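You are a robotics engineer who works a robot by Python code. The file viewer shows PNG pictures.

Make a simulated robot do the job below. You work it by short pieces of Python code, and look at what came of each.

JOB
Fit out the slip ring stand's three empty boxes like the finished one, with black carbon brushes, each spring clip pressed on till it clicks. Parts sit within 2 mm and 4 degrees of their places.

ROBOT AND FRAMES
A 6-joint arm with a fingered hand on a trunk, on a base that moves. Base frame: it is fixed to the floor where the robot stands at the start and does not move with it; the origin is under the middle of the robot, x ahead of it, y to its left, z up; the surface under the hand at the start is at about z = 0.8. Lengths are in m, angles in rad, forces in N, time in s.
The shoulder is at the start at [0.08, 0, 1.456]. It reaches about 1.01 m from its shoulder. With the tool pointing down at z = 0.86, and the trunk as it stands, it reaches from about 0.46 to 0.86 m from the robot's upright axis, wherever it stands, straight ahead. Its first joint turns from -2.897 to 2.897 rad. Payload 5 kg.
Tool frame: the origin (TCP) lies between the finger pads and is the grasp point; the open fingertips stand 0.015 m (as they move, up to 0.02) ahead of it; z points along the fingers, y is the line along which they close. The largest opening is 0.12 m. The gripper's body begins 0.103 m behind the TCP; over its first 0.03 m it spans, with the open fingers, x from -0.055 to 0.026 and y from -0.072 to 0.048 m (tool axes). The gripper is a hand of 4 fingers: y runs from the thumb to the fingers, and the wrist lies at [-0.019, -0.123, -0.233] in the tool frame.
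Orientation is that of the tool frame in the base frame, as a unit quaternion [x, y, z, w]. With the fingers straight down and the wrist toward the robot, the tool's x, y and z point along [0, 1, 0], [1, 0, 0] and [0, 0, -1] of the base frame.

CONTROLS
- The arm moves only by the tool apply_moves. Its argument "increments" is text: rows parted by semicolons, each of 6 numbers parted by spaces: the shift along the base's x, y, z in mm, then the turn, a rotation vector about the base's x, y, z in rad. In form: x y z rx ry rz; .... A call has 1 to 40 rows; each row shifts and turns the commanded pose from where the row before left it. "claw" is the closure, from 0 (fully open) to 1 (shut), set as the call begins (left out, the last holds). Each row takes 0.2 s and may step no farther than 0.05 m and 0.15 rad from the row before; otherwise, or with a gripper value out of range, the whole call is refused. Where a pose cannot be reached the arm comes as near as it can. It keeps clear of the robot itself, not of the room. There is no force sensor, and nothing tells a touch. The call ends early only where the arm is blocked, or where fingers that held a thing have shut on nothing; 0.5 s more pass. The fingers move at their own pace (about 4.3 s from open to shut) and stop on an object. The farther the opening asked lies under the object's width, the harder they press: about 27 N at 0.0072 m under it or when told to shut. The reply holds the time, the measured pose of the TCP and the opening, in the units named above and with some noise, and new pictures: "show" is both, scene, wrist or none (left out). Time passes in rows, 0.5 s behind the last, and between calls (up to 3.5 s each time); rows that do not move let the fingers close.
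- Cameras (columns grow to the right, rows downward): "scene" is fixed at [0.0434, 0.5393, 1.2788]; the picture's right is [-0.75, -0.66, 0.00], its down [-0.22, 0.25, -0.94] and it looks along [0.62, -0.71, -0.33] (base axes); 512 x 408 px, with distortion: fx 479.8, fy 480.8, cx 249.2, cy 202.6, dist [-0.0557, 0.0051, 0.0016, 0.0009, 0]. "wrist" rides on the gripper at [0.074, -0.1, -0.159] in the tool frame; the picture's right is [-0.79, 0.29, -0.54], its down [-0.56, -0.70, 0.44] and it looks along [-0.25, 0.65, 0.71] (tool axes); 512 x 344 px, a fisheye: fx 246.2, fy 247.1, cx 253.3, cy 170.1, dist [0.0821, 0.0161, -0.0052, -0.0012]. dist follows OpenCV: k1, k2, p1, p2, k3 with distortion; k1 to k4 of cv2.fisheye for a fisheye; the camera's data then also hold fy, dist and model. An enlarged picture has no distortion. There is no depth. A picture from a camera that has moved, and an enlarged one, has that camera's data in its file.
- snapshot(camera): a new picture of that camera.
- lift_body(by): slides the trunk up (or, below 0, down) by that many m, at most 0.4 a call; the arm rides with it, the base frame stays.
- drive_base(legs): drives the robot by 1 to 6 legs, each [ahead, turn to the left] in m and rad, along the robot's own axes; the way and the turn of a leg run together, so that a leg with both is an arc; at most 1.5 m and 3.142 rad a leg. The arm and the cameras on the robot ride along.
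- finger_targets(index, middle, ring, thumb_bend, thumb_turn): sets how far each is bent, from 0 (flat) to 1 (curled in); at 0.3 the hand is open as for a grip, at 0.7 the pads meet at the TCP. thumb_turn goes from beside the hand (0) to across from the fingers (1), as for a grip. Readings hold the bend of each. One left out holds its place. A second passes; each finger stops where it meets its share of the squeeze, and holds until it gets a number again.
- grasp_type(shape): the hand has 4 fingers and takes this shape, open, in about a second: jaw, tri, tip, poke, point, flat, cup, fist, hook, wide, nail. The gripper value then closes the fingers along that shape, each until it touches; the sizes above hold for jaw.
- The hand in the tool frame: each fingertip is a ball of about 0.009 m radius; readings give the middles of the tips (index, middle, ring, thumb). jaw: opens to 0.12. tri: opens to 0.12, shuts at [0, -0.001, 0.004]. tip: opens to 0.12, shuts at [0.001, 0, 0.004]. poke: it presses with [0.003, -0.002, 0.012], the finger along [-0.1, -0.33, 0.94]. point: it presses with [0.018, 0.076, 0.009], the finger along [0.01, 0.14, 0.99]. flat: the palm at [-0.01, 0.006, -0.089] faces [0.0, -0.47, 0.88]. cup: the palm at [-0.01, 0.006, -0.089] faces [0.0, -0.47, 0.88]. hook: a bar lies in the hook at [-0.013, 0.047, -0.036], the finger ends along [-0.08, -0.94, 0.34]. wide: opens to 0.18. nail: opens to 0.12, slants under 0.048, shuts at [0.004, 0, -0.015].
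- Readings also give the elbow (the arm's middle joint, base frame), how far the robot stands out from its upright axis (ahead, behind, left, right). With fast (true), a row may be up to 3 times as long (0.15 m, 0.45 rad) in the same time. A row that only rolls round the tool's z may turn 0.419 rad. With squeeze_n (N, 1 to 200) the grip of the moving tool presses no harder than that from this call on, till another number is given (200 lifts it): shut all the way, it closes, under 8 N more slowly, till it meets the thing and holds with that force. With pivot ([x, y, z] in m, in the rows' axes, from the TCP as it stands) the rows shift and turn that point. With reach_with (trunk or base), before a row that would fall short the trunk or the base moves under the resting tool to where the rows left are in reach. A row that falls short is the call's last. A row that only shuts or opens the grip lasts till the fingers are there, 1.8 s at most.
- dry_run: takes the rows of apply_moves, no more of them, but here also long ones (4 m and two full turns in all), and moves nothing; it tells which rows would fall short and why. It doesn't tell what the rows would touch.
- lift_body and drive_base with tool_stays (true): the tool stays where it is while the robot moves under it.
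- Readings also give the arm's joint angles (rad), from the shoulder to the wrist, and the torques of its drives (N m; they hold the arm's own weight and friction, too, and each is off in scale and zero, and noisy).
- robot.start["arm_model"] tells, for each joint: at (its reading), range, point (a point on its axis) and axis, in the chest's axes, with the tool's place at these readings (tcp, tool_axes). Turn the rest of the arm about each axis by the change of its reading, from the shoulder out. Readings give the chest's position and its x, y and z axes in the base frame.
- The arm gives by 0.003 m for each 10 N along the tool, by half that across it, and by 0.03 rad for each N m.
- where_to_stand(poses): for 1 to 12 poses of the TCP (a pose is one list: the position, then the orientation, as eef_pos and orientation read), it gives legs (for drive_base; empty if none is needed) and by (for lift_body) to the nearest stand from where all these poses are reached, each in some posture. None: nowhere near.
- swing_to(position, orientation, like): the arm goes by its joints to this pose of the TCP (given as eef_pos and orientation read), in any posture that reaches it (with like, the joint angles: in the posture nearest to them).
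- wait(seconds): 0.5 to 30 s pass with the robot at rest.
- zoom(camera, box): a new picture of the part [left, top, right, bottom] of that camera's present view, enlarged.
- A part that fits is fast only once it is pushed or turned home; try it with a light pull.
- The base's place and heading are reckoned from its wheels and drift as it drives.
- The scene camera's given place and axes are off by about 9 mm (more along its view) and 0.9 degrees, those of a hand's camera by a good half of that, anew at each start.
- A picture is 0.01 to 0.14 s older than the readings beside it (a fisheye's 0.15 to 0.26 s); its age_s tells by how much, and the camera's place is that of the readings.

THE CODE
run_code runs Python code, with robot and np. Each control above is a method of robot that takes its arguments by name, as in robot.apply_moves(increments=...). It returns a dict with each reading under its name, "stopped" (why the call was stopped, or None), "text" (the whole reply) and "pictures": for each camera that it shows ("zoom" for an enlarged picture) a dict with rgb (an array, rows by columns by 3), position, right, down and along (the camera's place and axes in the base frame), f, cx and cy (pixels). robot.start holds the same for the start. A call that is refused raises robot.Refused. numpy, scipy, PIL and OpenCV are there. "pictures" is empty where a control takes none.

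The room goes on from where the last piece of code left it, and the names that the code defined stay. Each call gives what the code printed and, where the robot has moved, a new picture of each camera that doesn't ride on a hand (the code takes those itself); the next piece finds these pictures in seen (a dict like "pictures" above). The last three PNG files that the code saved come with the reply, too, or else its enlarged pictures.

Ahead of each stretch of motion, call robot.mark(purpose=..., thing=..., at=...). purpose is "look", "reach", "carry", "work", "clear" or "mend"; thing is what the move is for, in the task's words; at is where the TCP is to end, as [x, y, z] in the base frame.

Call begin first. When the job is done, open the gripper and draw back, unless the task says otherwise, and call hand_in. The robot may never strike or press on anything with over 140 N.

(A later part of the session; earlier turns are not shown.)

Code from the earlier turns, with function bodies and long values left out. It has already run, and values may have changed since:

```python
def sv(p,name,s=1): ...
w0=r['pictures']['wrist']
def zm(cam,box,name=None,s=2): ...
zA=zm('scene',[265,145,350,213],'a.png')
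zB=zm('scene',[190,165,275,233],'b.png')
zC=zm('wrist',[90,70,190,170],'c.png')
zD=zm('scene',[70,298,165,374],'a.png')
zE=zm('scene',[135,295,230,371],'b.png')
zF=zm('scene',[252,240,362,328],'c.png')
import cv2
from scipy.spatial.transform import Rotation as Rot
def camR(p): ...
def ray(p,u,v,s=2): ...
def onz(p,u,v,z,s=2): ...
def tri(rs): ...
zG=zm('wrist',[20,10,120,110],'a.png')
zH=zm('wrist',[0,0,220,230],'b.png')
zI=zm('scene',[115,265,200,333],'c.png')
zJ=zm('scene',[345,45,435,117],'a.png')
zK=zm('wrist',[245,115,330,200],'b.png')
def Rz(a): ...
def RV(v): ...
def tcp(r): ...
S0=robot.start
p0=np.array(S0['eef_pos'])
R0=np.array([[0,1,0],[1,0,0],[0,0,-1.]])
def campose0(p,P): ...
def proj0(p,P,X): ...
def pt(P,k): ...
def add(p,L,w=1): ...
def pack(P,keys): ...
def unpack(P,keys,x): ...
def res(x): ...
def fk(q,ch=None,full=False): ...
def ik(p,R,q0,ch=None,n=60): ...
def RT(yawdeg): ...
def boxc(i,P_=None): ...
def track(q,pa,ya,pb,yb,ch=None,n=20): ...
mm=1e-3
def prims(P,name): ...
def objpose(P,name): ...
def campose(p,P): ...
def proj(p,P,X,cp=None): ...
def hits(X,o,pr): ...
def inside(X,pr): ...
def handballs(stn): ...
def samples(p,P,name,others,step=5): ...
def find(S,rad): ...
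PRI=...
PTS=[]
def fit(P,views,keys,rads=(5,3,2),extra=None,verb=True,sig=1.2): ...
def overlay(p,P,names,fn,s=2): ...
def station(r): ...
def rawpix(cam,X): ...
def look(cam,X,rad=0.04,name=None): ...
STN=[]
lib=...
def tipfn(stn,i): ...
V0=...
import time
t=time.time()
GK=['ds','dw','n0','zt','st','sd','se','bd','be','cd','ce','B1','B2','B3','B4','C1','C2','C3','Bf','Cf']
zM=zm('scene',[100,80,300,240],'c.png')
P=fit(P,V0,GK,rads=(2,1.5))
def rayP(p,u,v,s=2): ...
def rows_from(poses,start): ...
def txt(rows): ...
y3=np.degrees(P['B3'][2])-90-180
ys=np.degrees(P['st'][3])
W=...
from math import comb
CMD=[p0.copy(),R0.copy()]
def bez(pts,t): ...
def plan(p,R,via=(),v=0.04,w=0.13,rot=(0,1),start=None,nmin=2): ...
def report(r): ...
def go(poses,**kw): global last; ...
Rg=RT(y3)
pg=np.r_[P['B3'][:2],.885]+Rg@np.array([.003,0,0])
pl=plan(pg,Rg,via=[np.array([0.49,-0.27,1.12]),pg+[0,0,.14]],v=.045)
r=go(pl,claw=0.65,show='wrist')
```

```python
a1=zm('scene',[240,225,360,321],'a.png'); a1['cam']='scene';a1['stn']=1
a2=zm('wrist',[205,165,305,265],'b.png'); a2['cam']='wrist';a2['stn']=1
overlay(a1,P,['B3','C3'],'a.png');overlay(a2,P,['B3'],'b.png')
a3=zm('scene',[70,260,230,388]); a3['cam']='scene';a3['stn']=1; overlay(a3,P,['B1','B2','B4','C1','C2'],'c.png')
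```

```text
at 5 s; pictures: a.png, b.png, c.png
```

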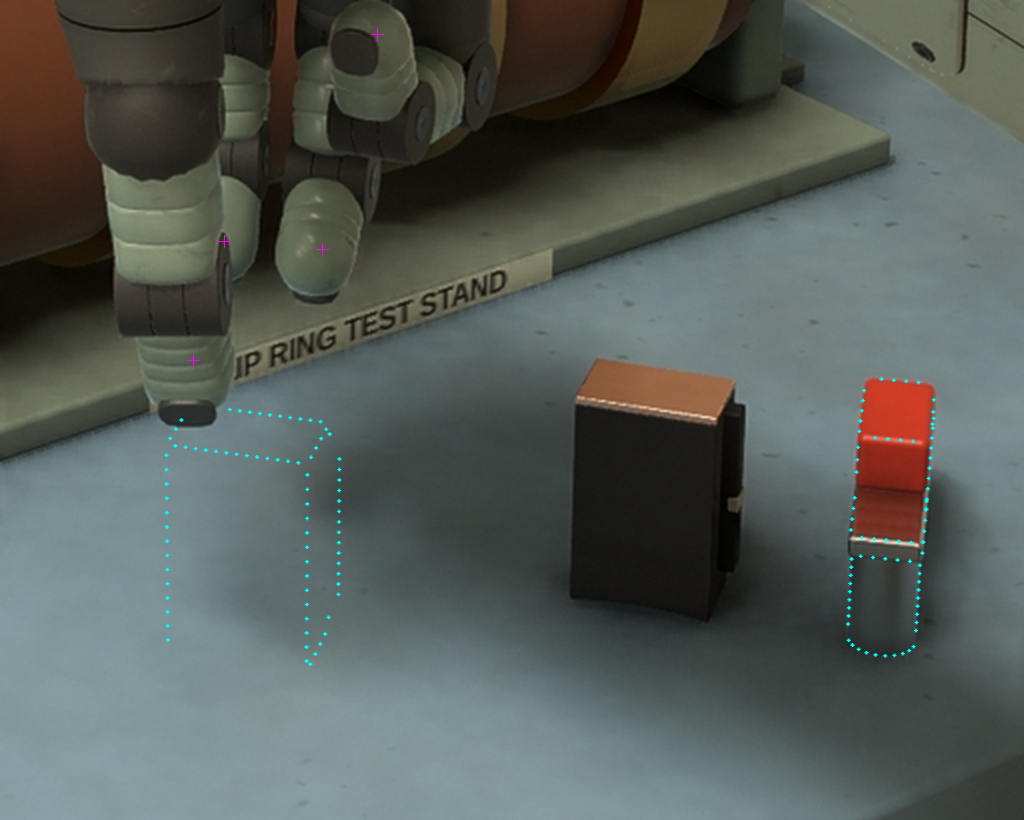

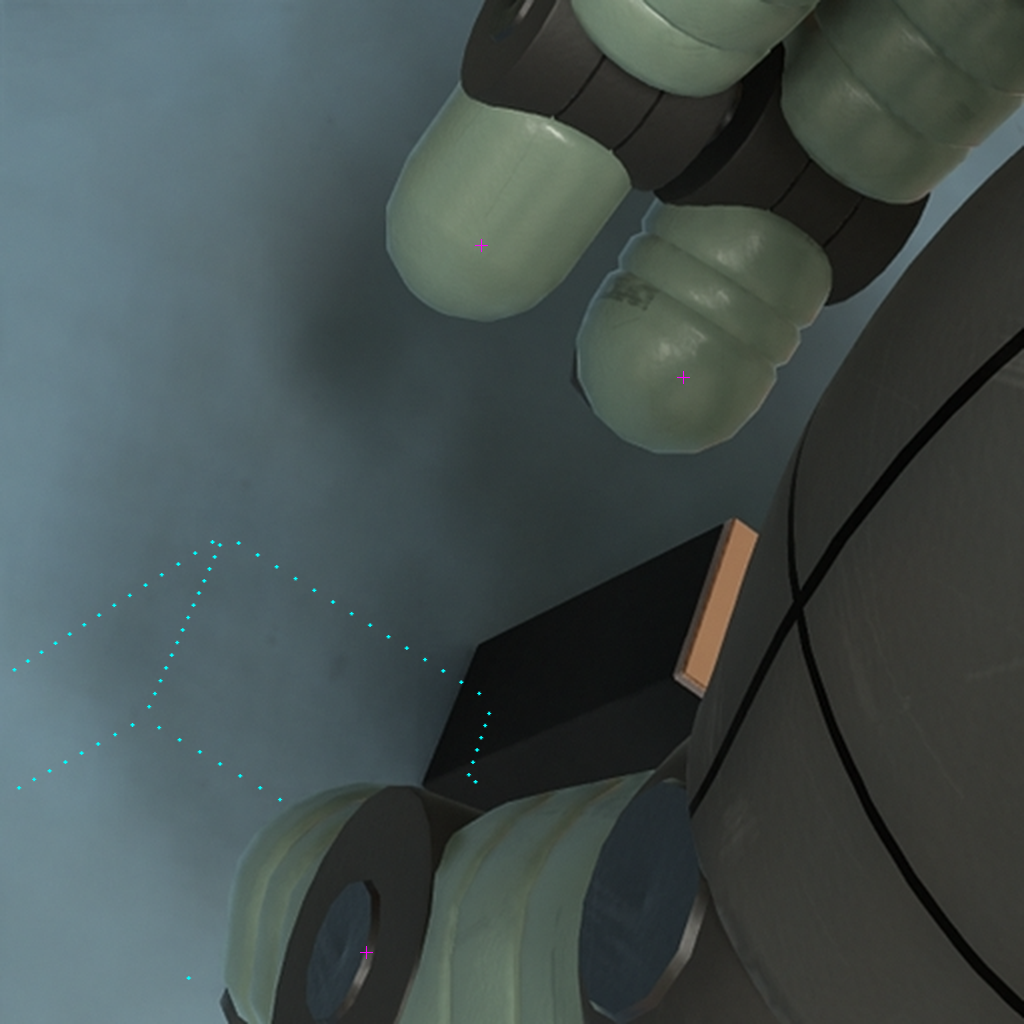

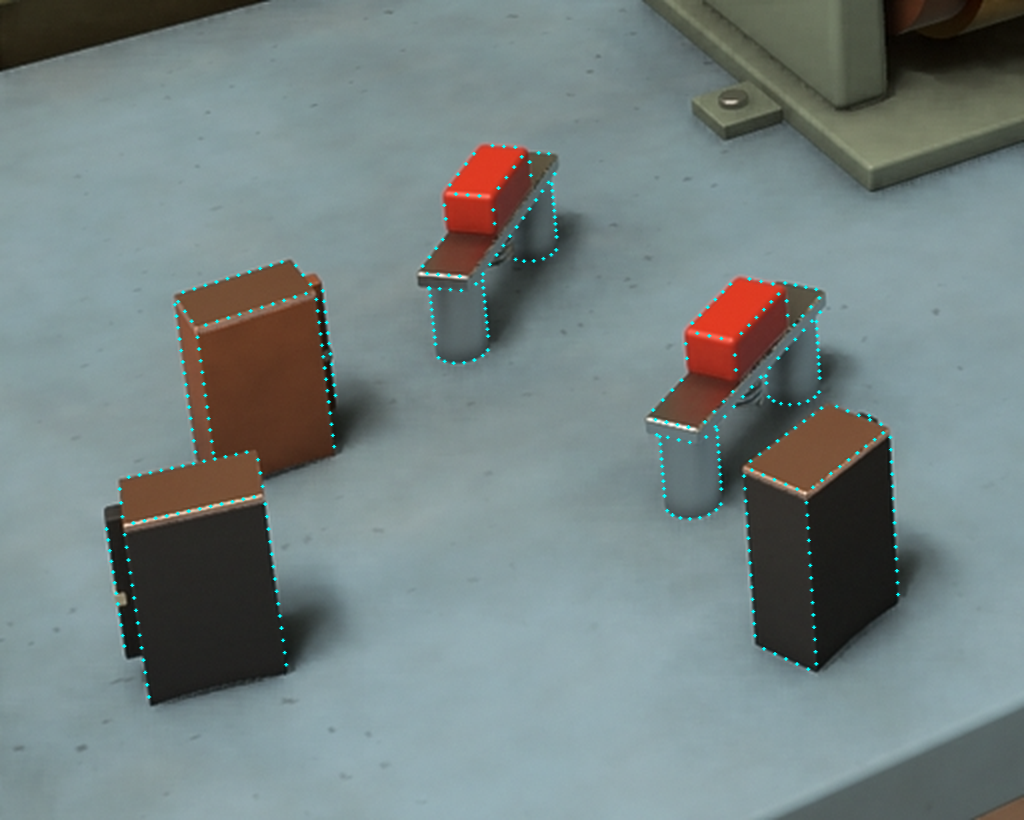

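```python
def onzP(p,u,v,z):
    o,d=rayP(p,u,v); return o+d*(z-o[2])/d[2]
zt=P['zt'][0]+P['bd'][2]
c=[onzP(a1,u,v,zt) for u,v in [(598,358),(736,379),(716,418),(575,398)]]; print(c)
B3old=P['B3'].copy(); d=c[1]+c[2]-c[0]-c[3]; P['B3']=np.r_[np.mean(c,0)[:2],np.arctan2(d[1],d[0])%(2*np.pi)]; print(P['B3'],B3old)
b1=look('scene',np.r_[P['B3'][:2],.83]); overlay(b1,P,['B3','C3'],'a.png')
b2=look('wrist',np.r_[P['B3'][:2],.83]); 
b3=look('wrist',boxc(2)-[0,0,.015],.05); overlay(b3,P,['S1','S2','S3'],'b.png')
b4=look('wrist',boxc(4),.05); 
b5=look('wrist',np.r_[P['C2'][:2],.82],.04); overlay(b5,P,['C2'],'c.png')
print(a2['position'],b2['position'],last['pictures']['wrist']['position'],b3['position'])
```

```text
[array([ 0.4916, -0.1669,  0.8509]), array([ 0.4618, -0.1776,  0.8509]), array([ 0.4553, -0.1589,  0.8509]), array([ 0.4848, -0.1474,  0.8509])]
[ 0.4734 -0.1627  3.5018] [ 0.5314 -0.0887  3.5417]
[0.5638 0.0326 1.0455] [0.5638 0.0326 1.0455] [0.564  0.0327 1.0451] [0.5638 0.0326 1.0455]
at 5 s; pictures: a.png, b.png, c.png
```

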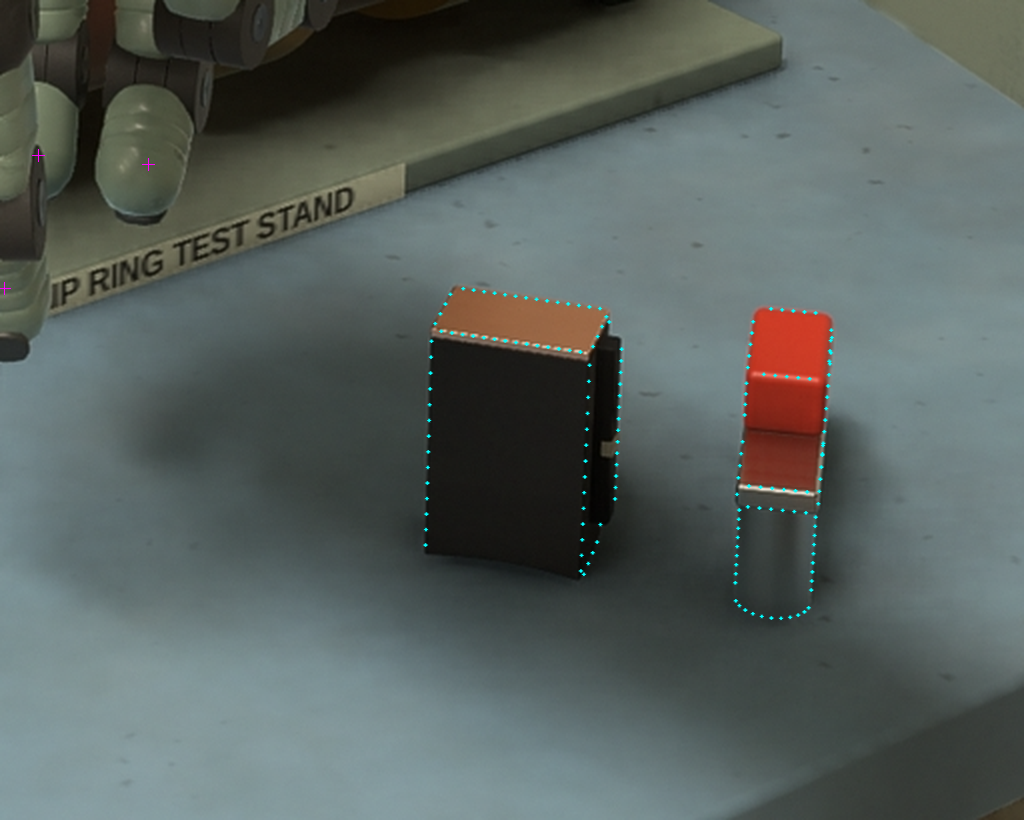

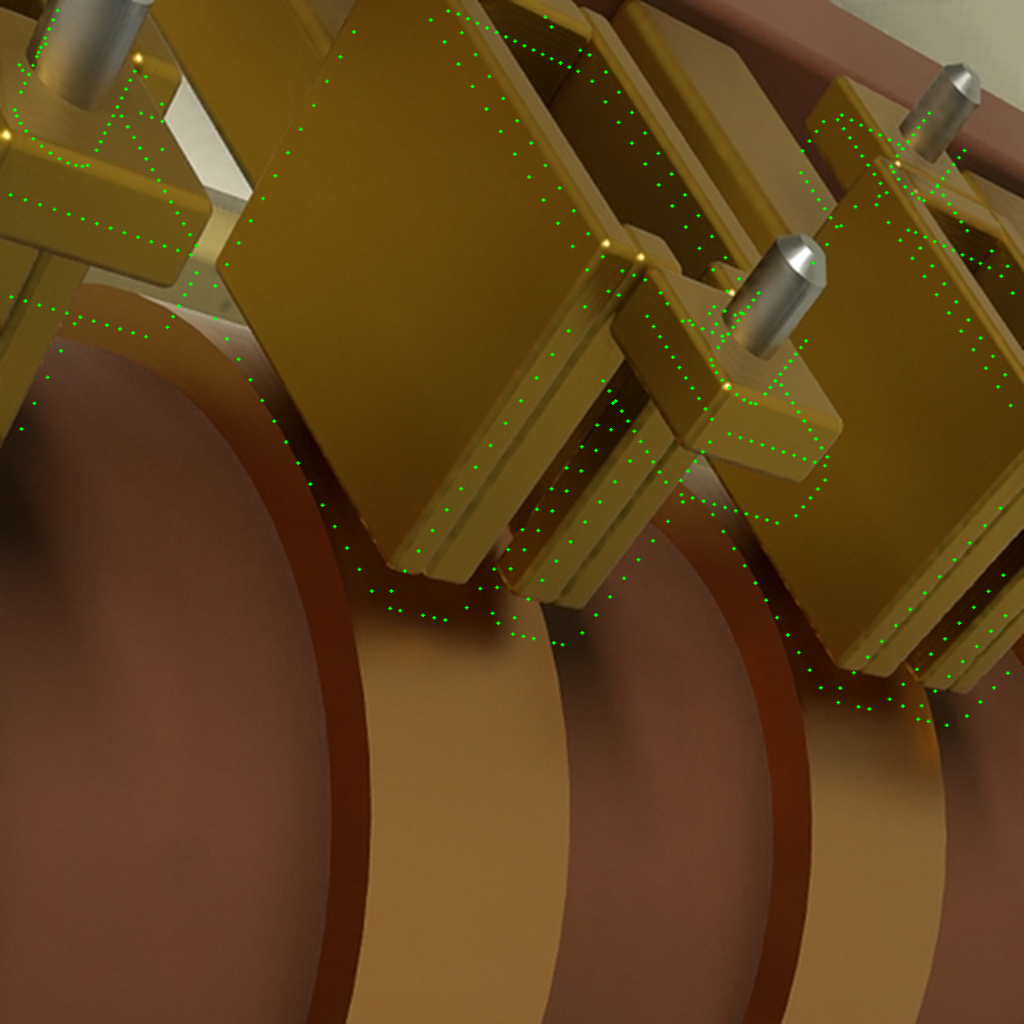

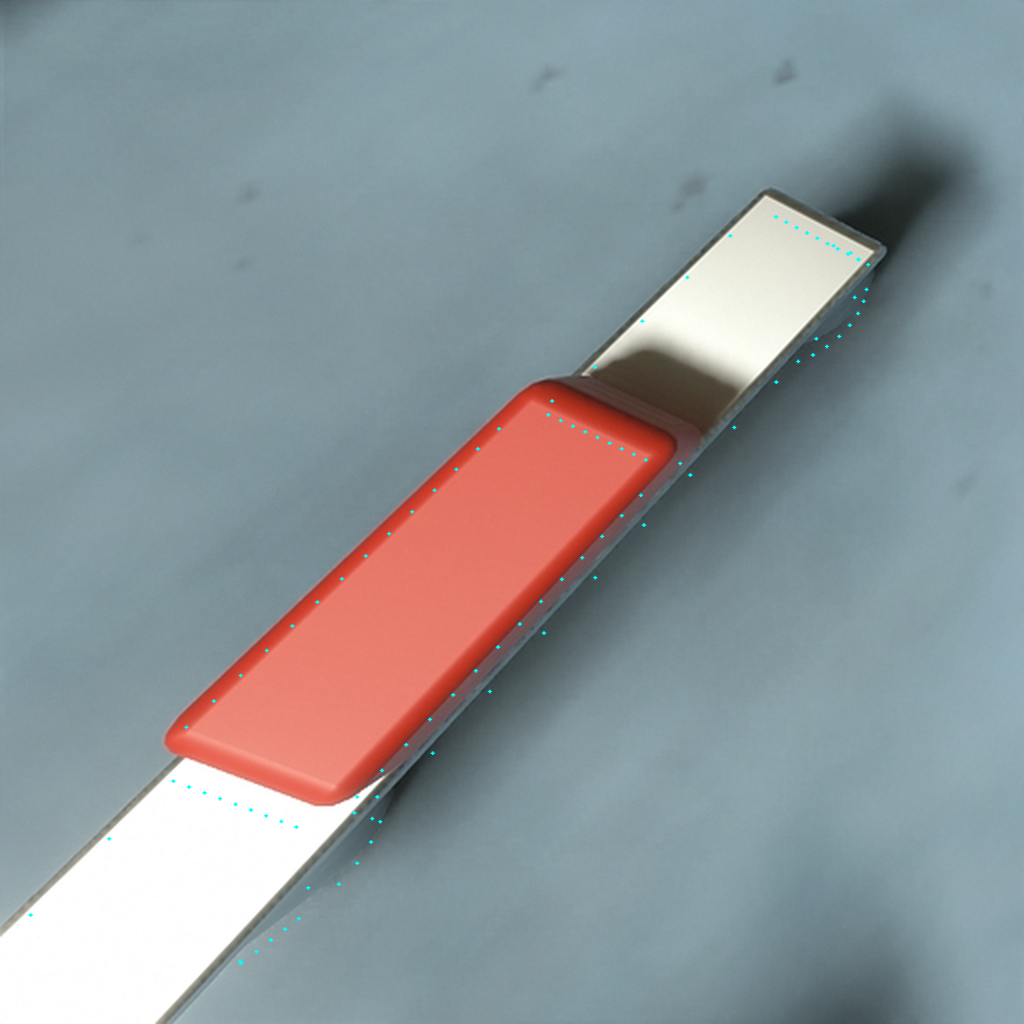

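```python
P['Bo']=B3old
V0=[(p,['Bo' if n=='B3' else n for n in ns]) for p,ns in V0]
tmp=[(b3,('pin',2,-1),795,240),(b3,('box',2,-1,1,1),606,243),(b3,('box',2,1,1,0),217,267),(b3,('box',2,-1,1,0),392,570),(b3,('box',2,-1,-1,0),578,608),(b3,('pin',3,1),960,67),(b3,('box',3,-1,1,0),842,668),(b5,('C2',1,1,1),768,187),(b5,('C2',1,-1,1),884,247)]
PTS+= [(a1,tipfn(1,1),np.array([316,255])/2-.25,2),(a2,tipfn(1,0),np.array([480,228])/2,5),(a2,tipfn(1,1),np.array([675,358])/2,5)]
n0=len(PTS)
PTS+=[(p,(lambda Q,k=k:pt(Q,k)),np.array([u,v])/2-.25,1.5) for p,k,u,v in tmp]
GK+=['n1','Bo']
P=fit(P,V0+[(b1,['B3','C3'])],GK,rads=(3,2),verb=False)
del PTS[n0:]
b6=look('wrist',boxc(3)-[0,0,.015],.04)
V1=[(b1,['B3','C3']),(a2,['B3']),(b3,['S1','S2','S3']),(b4,['S3','S4','Bf','Cf','-S2']),(b5,['C2'])]
P=fit(P,V0+V1,GK,rads=(5,3,2))
overlay(b3,P,['S1','S2','S3'],'a.png');overlay(b4,P,['S3','S4','Bf','Cf','-S2'],'b.png');overlay(a2,P,['B3'],'c.png')
for p,fn,uv,s in PTS: print(p['cam'],p['stn'],proj(p,P,fn(P))[0]-uv)
```

```text
ds [ 5.17  2.3   2.74 -1.82  6.81 17.97] +- [1.96 0.87 1.35 0.77 1.75 0.75]
dw [ 0.28 -0.84  3.56 -4.61 -1.56  3.71] +- [0.52 0.5  0.69 1.53 1.32 1.61]
n0 [ 0.08  0.11  0.38 -0.56 -0.81  0.66] +- [0.29 0.29 0.27 1.12 1.14 1.08]
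zt [800.64] +- [0.54]
st [ 699.16 -126.    973.29 -273.29] +- [0.43 0.46 0.5  1.79]
sd [79.74 27.93  9.2  21.16 15.12 35.77] +- [0.09 0.04 0.05 0.09 0.04 0.06]
se [16.55 10.4   3.62 36.81  9.38  6.85  2.98 21.17 16.5 ] +- [0.25 0.07 0.06 0.07 0.05 0.04 0.03 0.06 0.1 ]
bd [15.92  9.82 51.43] +- [0.04 0.07 0.14]
be [ 3.98  2.98  9.82 49.22] +- [0.09 0.33 0.53 0.25]
cd [35.55  7.88 28.92] +- [0.09 0.05 0.08]
ce [ 4.84  7.43 14.7   7.86 13.92] +- [0.09 0.03 0.08 0.05 0.08]
B1 [ 613.22  220.75 1066.48] +- [0.95 0.77 9.85]
B2 [  509.22   115.11 -1460.39] +- [0.77 0.75 8.02]
B3 [ 475.01 -165.68 3487.03] +- [ 0.45  0.66 15.73]
B4 [  678.22   162.38 -1850.21] +- [0.88 0.69 9.8 ]
C1 [  694.43    71.02 -1037.74] +- [0.71 0.59 2.65]
C2 [  582.25    75.71 -1244.63] +- [0.69 0.65 2.36]
C3 [  436.29  -205.35 -1099.79] +- [0.44 0.69 3.2 ]
Bf [ 634.09 -360.23  933.34  -82.57   13.68 2880.88] +- [ 0.54  0.7   0.52 10.14  8.51 15.34]
Cf [ 634.59 -356.32  973.4    -2.17   -0.07 -271.32] +- [0.36 0.41 0.5  3.42 1.75 2.68]
n1 [-0.06 -0.1  -0.37  1.22 -0.25 -1.41] +- [0.29 0.29 0.27 1.14 1.11 1.08]
Bo [ 532.54  -91.86 3540.61] +- [ 0.5   0.61 15.19]
s0 S3 n216 0.29; s0 S4 n135 0.34; s0 Bf n39 0.51; s0 Cf n121 0.23; s0 S1 n221 0.30; s0 S2 n217 0.29; s0 S3 n76 0.29; s0 B1 n86 0.20; s0 B4 n97 0.17; s0 C1 n66 0.14; s0 C1 n73 0.19; s0 C2 n147 0.30; s0 B2 n102 0.17; s0 Bo n95 0.19; s0 C3 n86 0.20; s0 C1 n143 0.20; s0 C2 n126 0.30; w0 S2 n22 0.27; w0 S3 n215 0.25; w0 S4 n106 0.35; w0 Bf n25 0.58; w0 Cf n128 0.22; w0 S1 n149 0.24; w0 S2 n149 0.21; w0 S3 n91 0.21; w0 C1 n36 0.20; w0 C1 n39 0.23; w0 Bo n30 0.28; w0 C3 n44 0.40; s1 B3 n82 0.12; s1 C3 n79 0.22; w1 B3 n8 1.00; w1 S1 n70 0.27; w1 S2 n226 0.33; w1 S3 n138 0.37; w1 S3 n233 0.23; w1 S4 n116 0.19; w1 Bf n41 0.39; w1 Cf n129 0.20; w1 C2 n93 0.53
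scene 0 [ 1.4627 -1.4911]
scene 0 [-0.1273 -0.4905]
wrist 0 [-0.1173 -4.2828]
wrist 0 [-3.8933 -8.9648]
scene 1 [1.3021 2.722 ]
wrist 1 [-2.738  5.076]
wrist 1 [2.178  6.8937]
at 5 s; pictures: a.png, b.png, c.png
```

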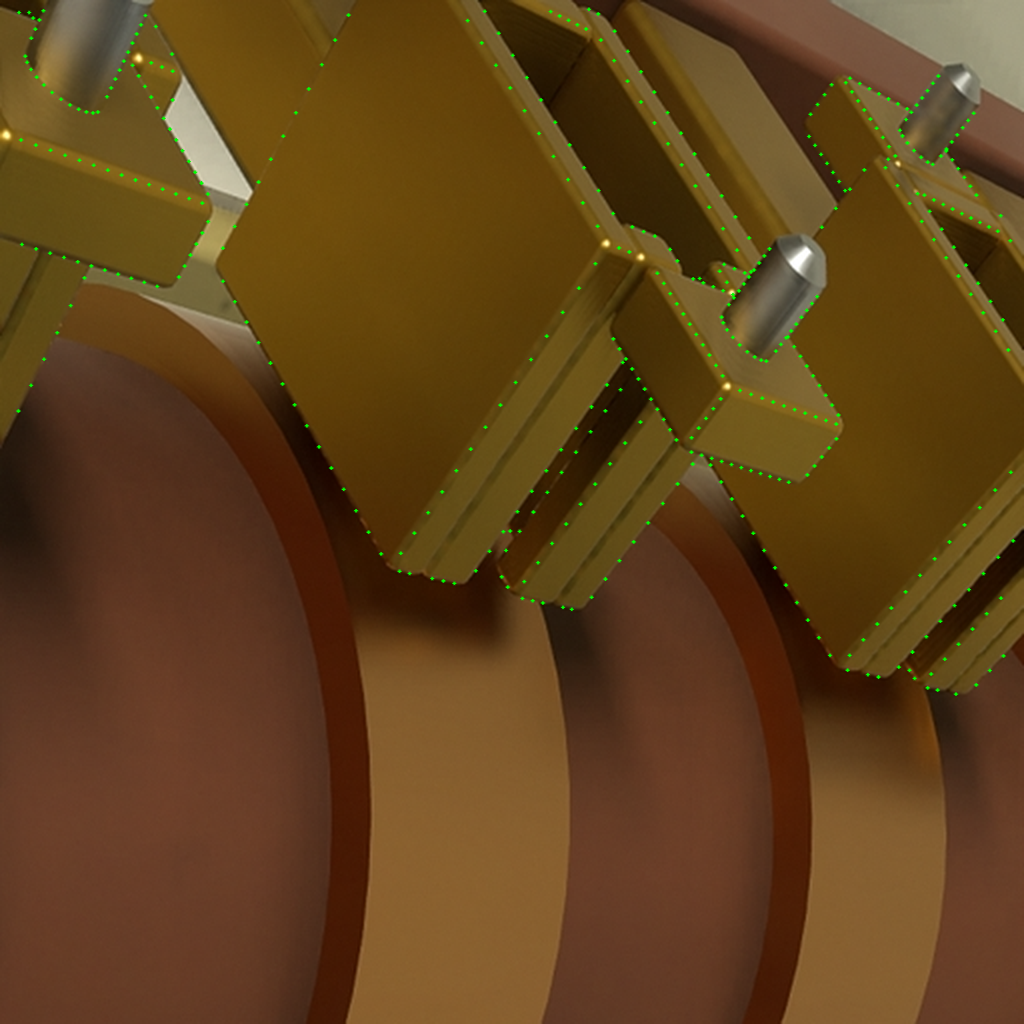

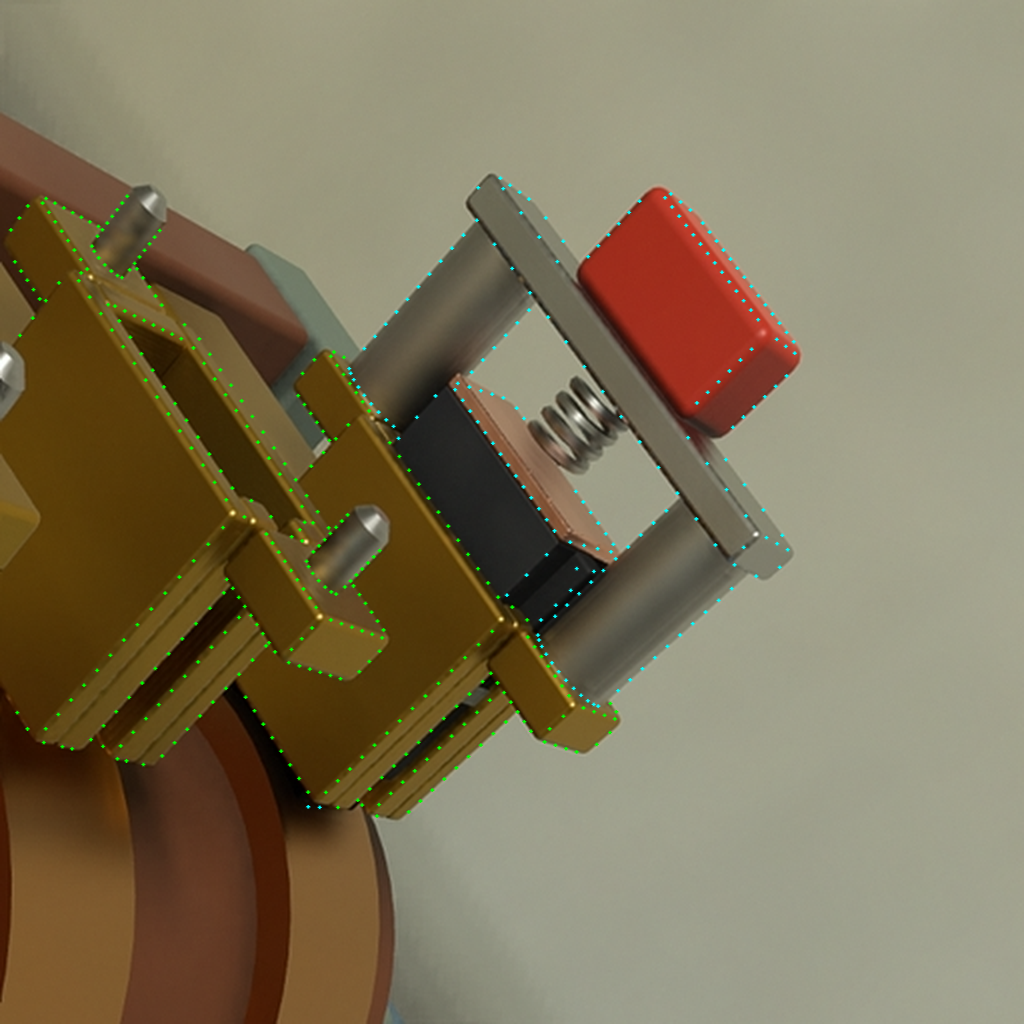

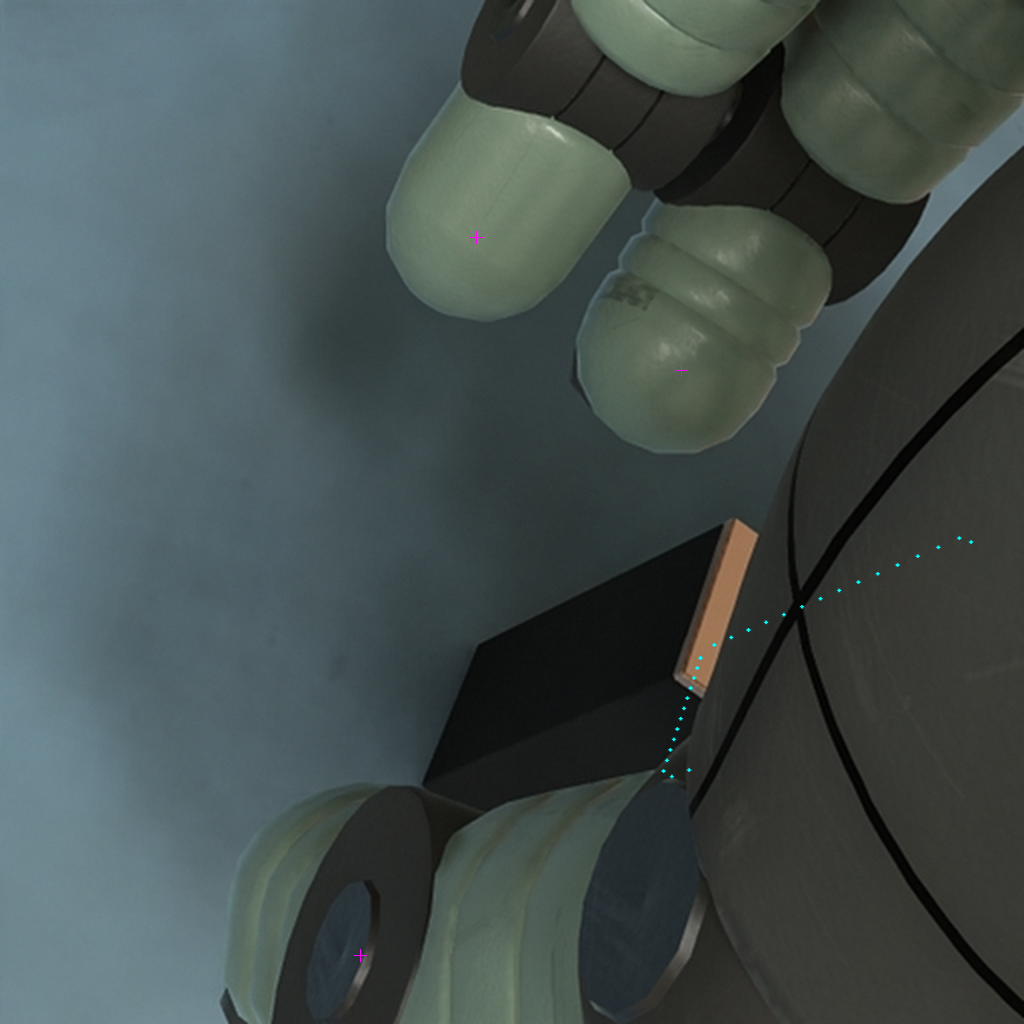

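```python
V1=[v for v in V1 if v[0] is not a2]
print('pin top',tri([rayP(b3,795,240),rayP(zB,784,234),rayP(zG,646,618)]),pt(P,('pin',2,-1)))
y3=np.degrees(P['B3'][2])-270; Rg=RT(y3); pg=np.r_[P['B3'][:2],.876]+Rg@np.array([.0005,0.0005,0])
robot.mark(purpose='reach',thing='black carbon brush',at=[float(pg[0]),float(pg[1]),0.848])
r=go(plan(pg,Rg,via=[pg+[0,0,.01]],v=.04))
```

```text
pin top (array([ 0.6513, -0.1951,  0.9817]), [0.001, 0.0007, 0.0006]) [ 0.6508 -0.1952  0.9825]
4 rows
t 5.9 stopped None pos [ 0.4746 -0.1688  0.877 ] err mm [-1.05 -2.82  1.  ] rot mrad [ 2.3 -1.6 -3.6] width 0.0442
 tips [[0.011, 0.0304, 0.0049], [-0.012, 0.03, 0.0037], [-0.0329, -0.0075, -0.0654], [0.0001, -0.0325, 0.0024]] bend [0.56, 0.56, 0.95, 0.55, 1.0]
 q [0.175, -0.086, 0.0, 1.953, -0.548, -1.52, 0.983] tq [-4.06, 10.29, 3.07, 12.24, -1.21, 0.89, -0.07] chest [0.0004, 0.0004, 1.4555]
at 6 s; pictures: scene
```

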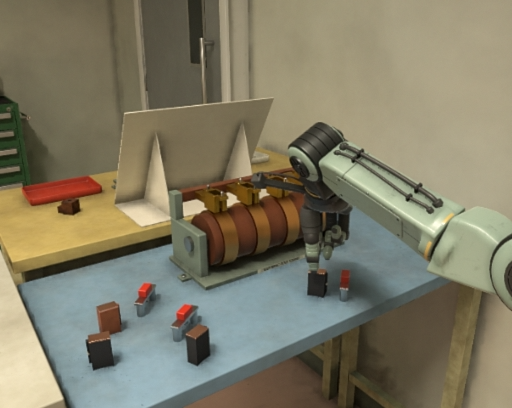

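```python
c1=look('scene',np.r_[P['B3'][:2],.85]); overlay(c1,P,['B3','C3'],'a.png')
c2=look('wrist',np.r_[P['B3'][:2],.845]); overlay(c2,P,['B3','C3'],'b.png')
c3=look('wrist',boxc(3)-[0,0,.015],.04); overlay(c3,P,['S2','S3','S4'],'c.png')
c4=look('wrist',boxc(4),.05)
```

```text
at 6 s; pictures: a.png, b.png, c.png
```

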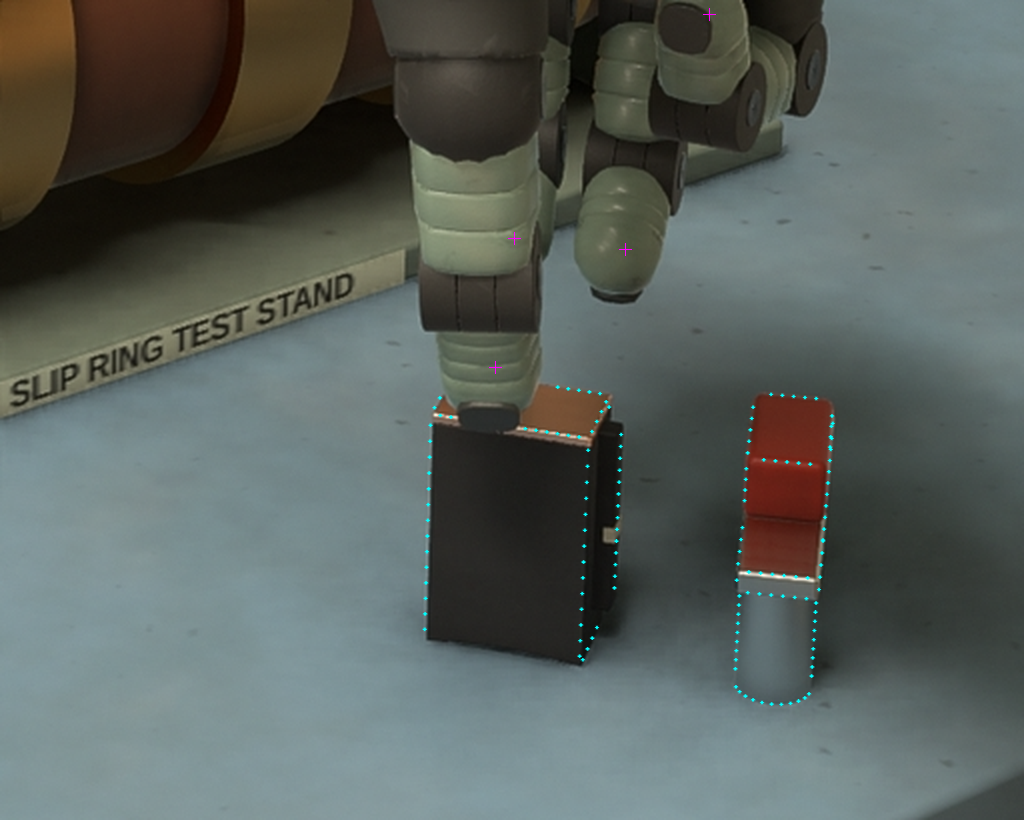

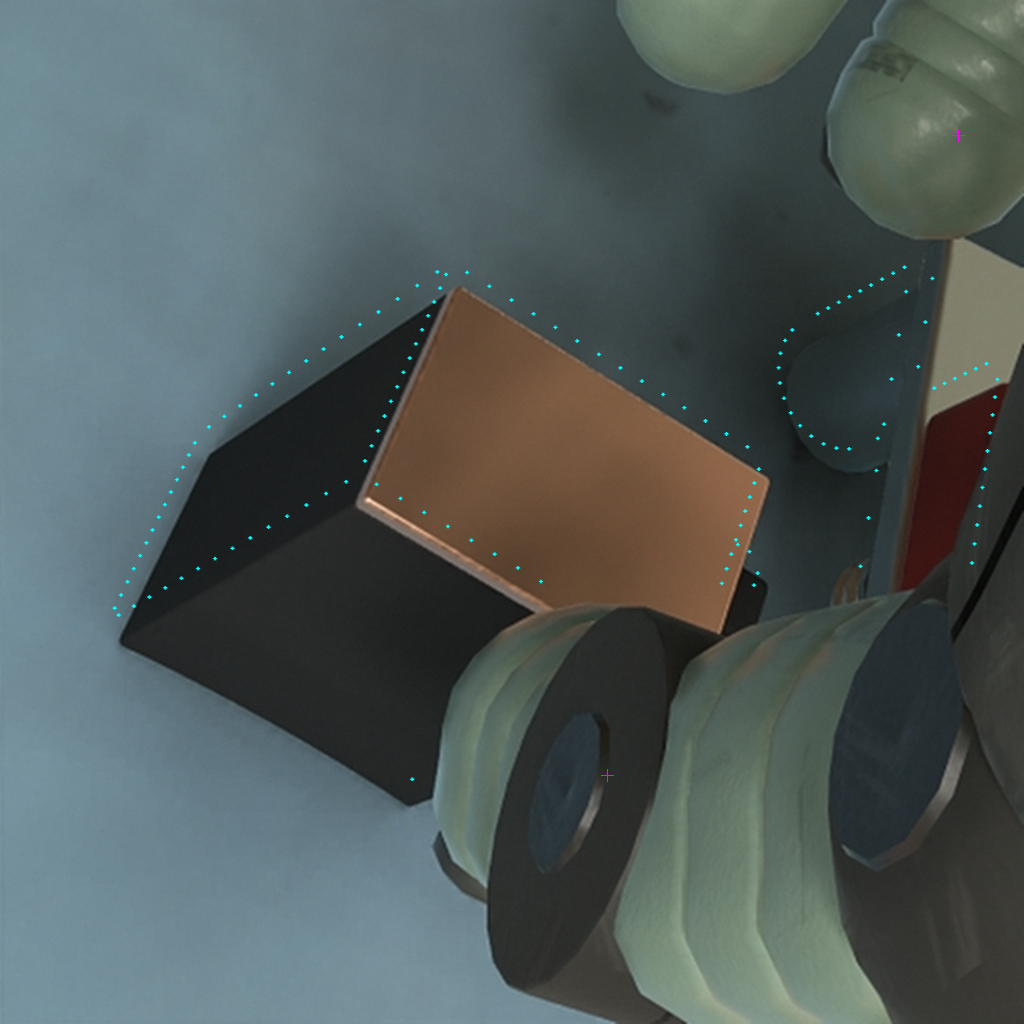

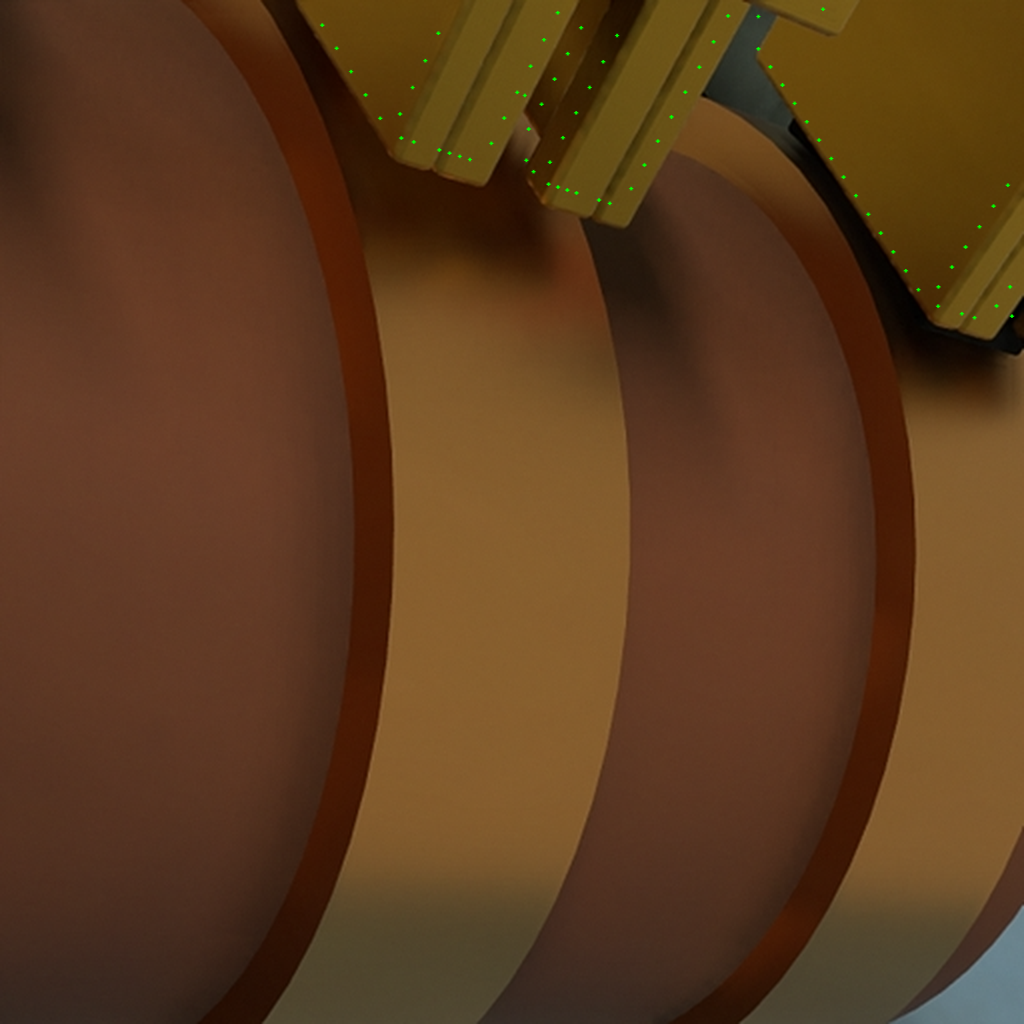

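```python
s1=STN[1]; w1=np.array([0.564,0.0327,1.0451])
HEp=s1['R'].T@(w1-s1['p']); HER=tcp(S0)[1].T@camR(w0)
print(HEp, STN[2]['R'].T@(c2['position']-STN[2]['p']), c2['age_s'],c1['age_s'])
print(STN[2]['R'].T@camR(c2))
d=robot.dry_run(increments='0 0 0 0 0 0'); print(d)
print([CMD[0]+CMD[1]@np.array(t) for t in last['fingertips']])
print([STN[2]['p']+STN[2]['R']@np.array(t) for t in last['fingertips']])
c2b=look('wrist',np.r_[P['B3'][:2],.845]); overlay(c2b,P,['B3','C3'],'b.png'); print(c2b['position'],c2['position'])
print(last['text'])
```

```text
[ 0.0742 -0.1002 -0.1591] [ 0.0748 -0.1014 -0.1588] 0.209 0.038
[[-0.7875 -0.5623 -0.2525]
 [ 0.2908 -0.7002  0.6521]
 [-0.5434  0.44    0.7149]]
{'stopped': None, 'text': 'every row is in reach\nfingertips at the last pose, as now bent (base frame): [[0.496, -0.191, 0.871], [0.475, -0.199, 0.872], [0.442, -0.17, 0.941], [0.465, -0.136, 0.873]]', 'every row is in reach': '', 'fingertips at the last pose, as now bent (base frame)': [[0.496, -0.191, 0.871], [0.475, -0.199, 0.872], [0.442, -0.17, 0.941], [0.465, -0.136, 0.873]], 'pictures': {}}
[array([ 0.4963, -0.1909,  0.8711]), array([ 0.4745, -0.1983,  0.8723]), array([ 0.4421, -0.1701,  0.9414]), array([ 0.4647, -0.1354,  0.8736])]
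[array([ 0.4952, -0.1937,  0.8721]), array([ 0.4734, -0.2011,  0.8732]), array([ 0.441 , -0.1729,  0.9423]), array([ 0.4638, -0.1381,  0.8747])]
[ 0.5108 -0.0486  1.0361] [ 0.5108 -0.0486  1.0361]
t: 5.9
eef_pos: [0.4746, -0.1688, 0.877]
orientation: [0.985, 0.17, 0.001, -0.001]
width: 0.0442
shape: tri
bend: [0.56, 0.56, 0.95, 0.55, 1.0]
fingertips: [[0.011, 0.0304, 0.0049], [-0.012, 0.03, 0.0037], [-0.0329, -0.0075, -0.0654], [0.0001, -0.0325, 0.0024]]
joint angles: [0.175, -0.086, 0.0, 1.953, -0.548, -1.52, 0.983]
joint torques: [-4.06, 10.29, 3.07, 12.24, -1.21, 0.89, -0.07]
elbow: [0.0864, -0.0028, 1.0452]
joints allow a turn about the tool's z of: [0.698, -2.443]
trunk travel left (down, up): [-0.735, 0.105]
robot x, y, heading: [-0.0019, -0.0052, -0.003]
stands out: [0.522, 0.296, 0.338, 0.338]
chest position: [0.0004, 0.0004, 1.4555]
chest axes: [[1.0, 0.0001, -0.0001], [-0.0001, 1.0, 0.0], [0.0001, 0.0, 1.0]]
at 6 s; pictures: scene, b.png
```

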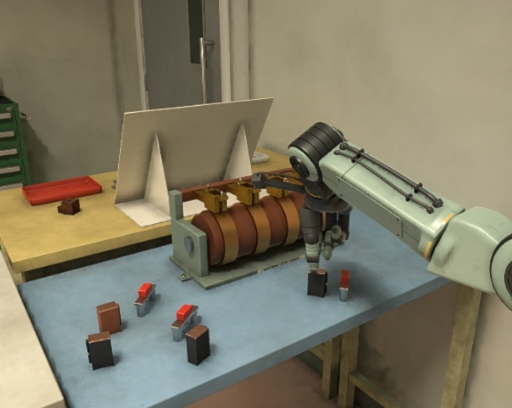

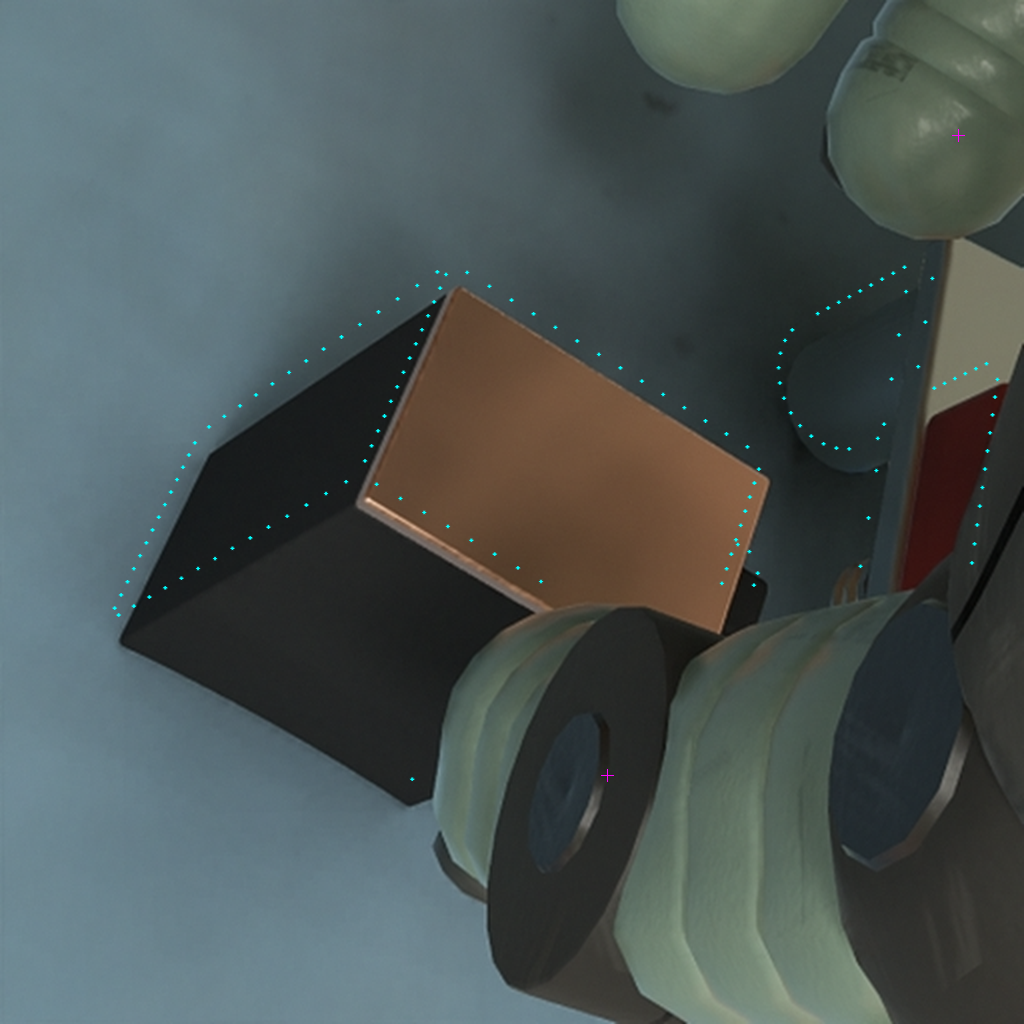

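```python
def plan(p,R,via=(),v=0.04,w=0.13,rot=(0,1),start=None,nmin=3,tail=(0.06,0.25,0.55,0.85),head=(0.3,0.7)):
    pa,Ra=start or CMD; pts=[pa]+list(via)+[p]; rv=Rot.from_matrix(R@Ra.T).as_rotvec()
    T=np.linspace(0,1,401); X=np.array([bez(pts,t) for t in T]); u=np.clip((T-rot[0])/(rot[1]-rot[0]),0,1); u=u*u*(3-2*u) if (rot!=(0,1) or len(via)) else u
    c=np.r_[0,np.cumsum(np.maximum(np.linalg.norm(np.diff(X,axis=0),axis=1)/v,np.diff(u)*np.linalg.norm(rv)/w)+1e-9)]
    n=nmin
    while True:
        wt=np.ones(n)
        for i,a in enumerate(head[:n]): wt[i]=min(wt[i],a)
        for i,a in enumerate(tail[:n]): wt[n-1-i]=min(wt[n-1-i],a)
        if (wt/wt.sum()*c[-1]).max()<=1: break
        n+=1
    ts=np.interp(np.cumsum(wt)/wt.sum()*c[-1],c,T)
    return [(bez(pts,t),RV(rv*np.interp(t,T,u))@Ra) for t in ts]
def hold(n=1): return [(CMD[0].copy(),CMD[1].copy())]*n
def settle(s=0.5):
    global last
    r=robot.wait(seconds=s); report(r); station(r); last=r; return r
pg[2]=0.847
r=go(plan(pg,Rg,v=.012,tail=(.25,.7),head=(.7,)))
r=go(hold(),claw=1.0,squeeze_n=12)
```

```text
4 rows
t 7.0 stopped None pos [ 0.4745 -0.1671  0.846 ] err mm [-1.15 -1.12 -1.  ] rot mrad [-0.3  2.  -3.6] width 0.0442
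 tips [[0.011, 0.0304, 0.0049], [-0.012, 0.03, 0.0037], [-0.0329, -0.0075, -0.0654], [0.0001, -0.0325, 0.0024]] bend [0.56, 0.56, 0.95, 0.55, 1.0]
 q [0.171, -0.093, 0.0, 1.874, -0.557, -1.449, 1.033] tq [-3.87, 9.9, 2.92, 12.75, -1.16, 0.95, -0.07] chest [0.0004, 0.0003, 1.4555]
1 rows
t 9.1 stopped None pos [ 0.4743 -0.1668  0.8465] err mm [-1.35 -0.82 -0.5 ] rot mrad [-0.3  2.  -3.6] width 0.0138
 tips [[0.0108, 0.015, 0.0056], [-0.0113, 0.0162, 0.0052], [-0.0325, -0.0075, -0.0717], [0.0013, -0.0204, 0.0037]] bend [0.66, 0.66, 0.98, 0.64, 1.0]
 q [0.169, -0.094, 0.0, 1.874, -0.557, -1.45, 1.033] tq [-3.22, 10.28, 3.09, 12.92, -1.15, 0.98, -0.08] chest [0.0001, 0.0005, 1.4555]
at 9 s; pictures: scene
```

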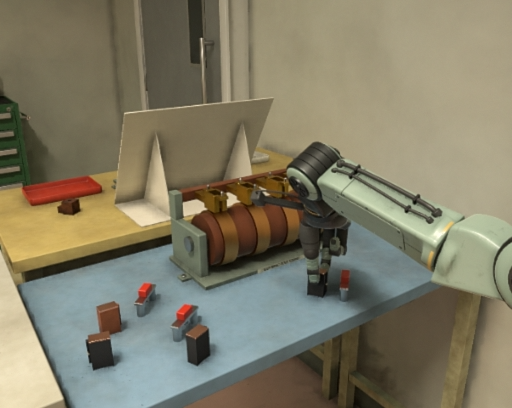

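```python
c1=look('scene',np.r_[P['B3'][:2],.84]); overlay(c1,P,['B3','C3'],'a.png')
c2=look('wrist',np.r_[P['B3'][:2],.84]); overlay(c2,P,['B3','C3'],'b.png')
```

```text
at 9 s; pictures: a.png, b.png
```

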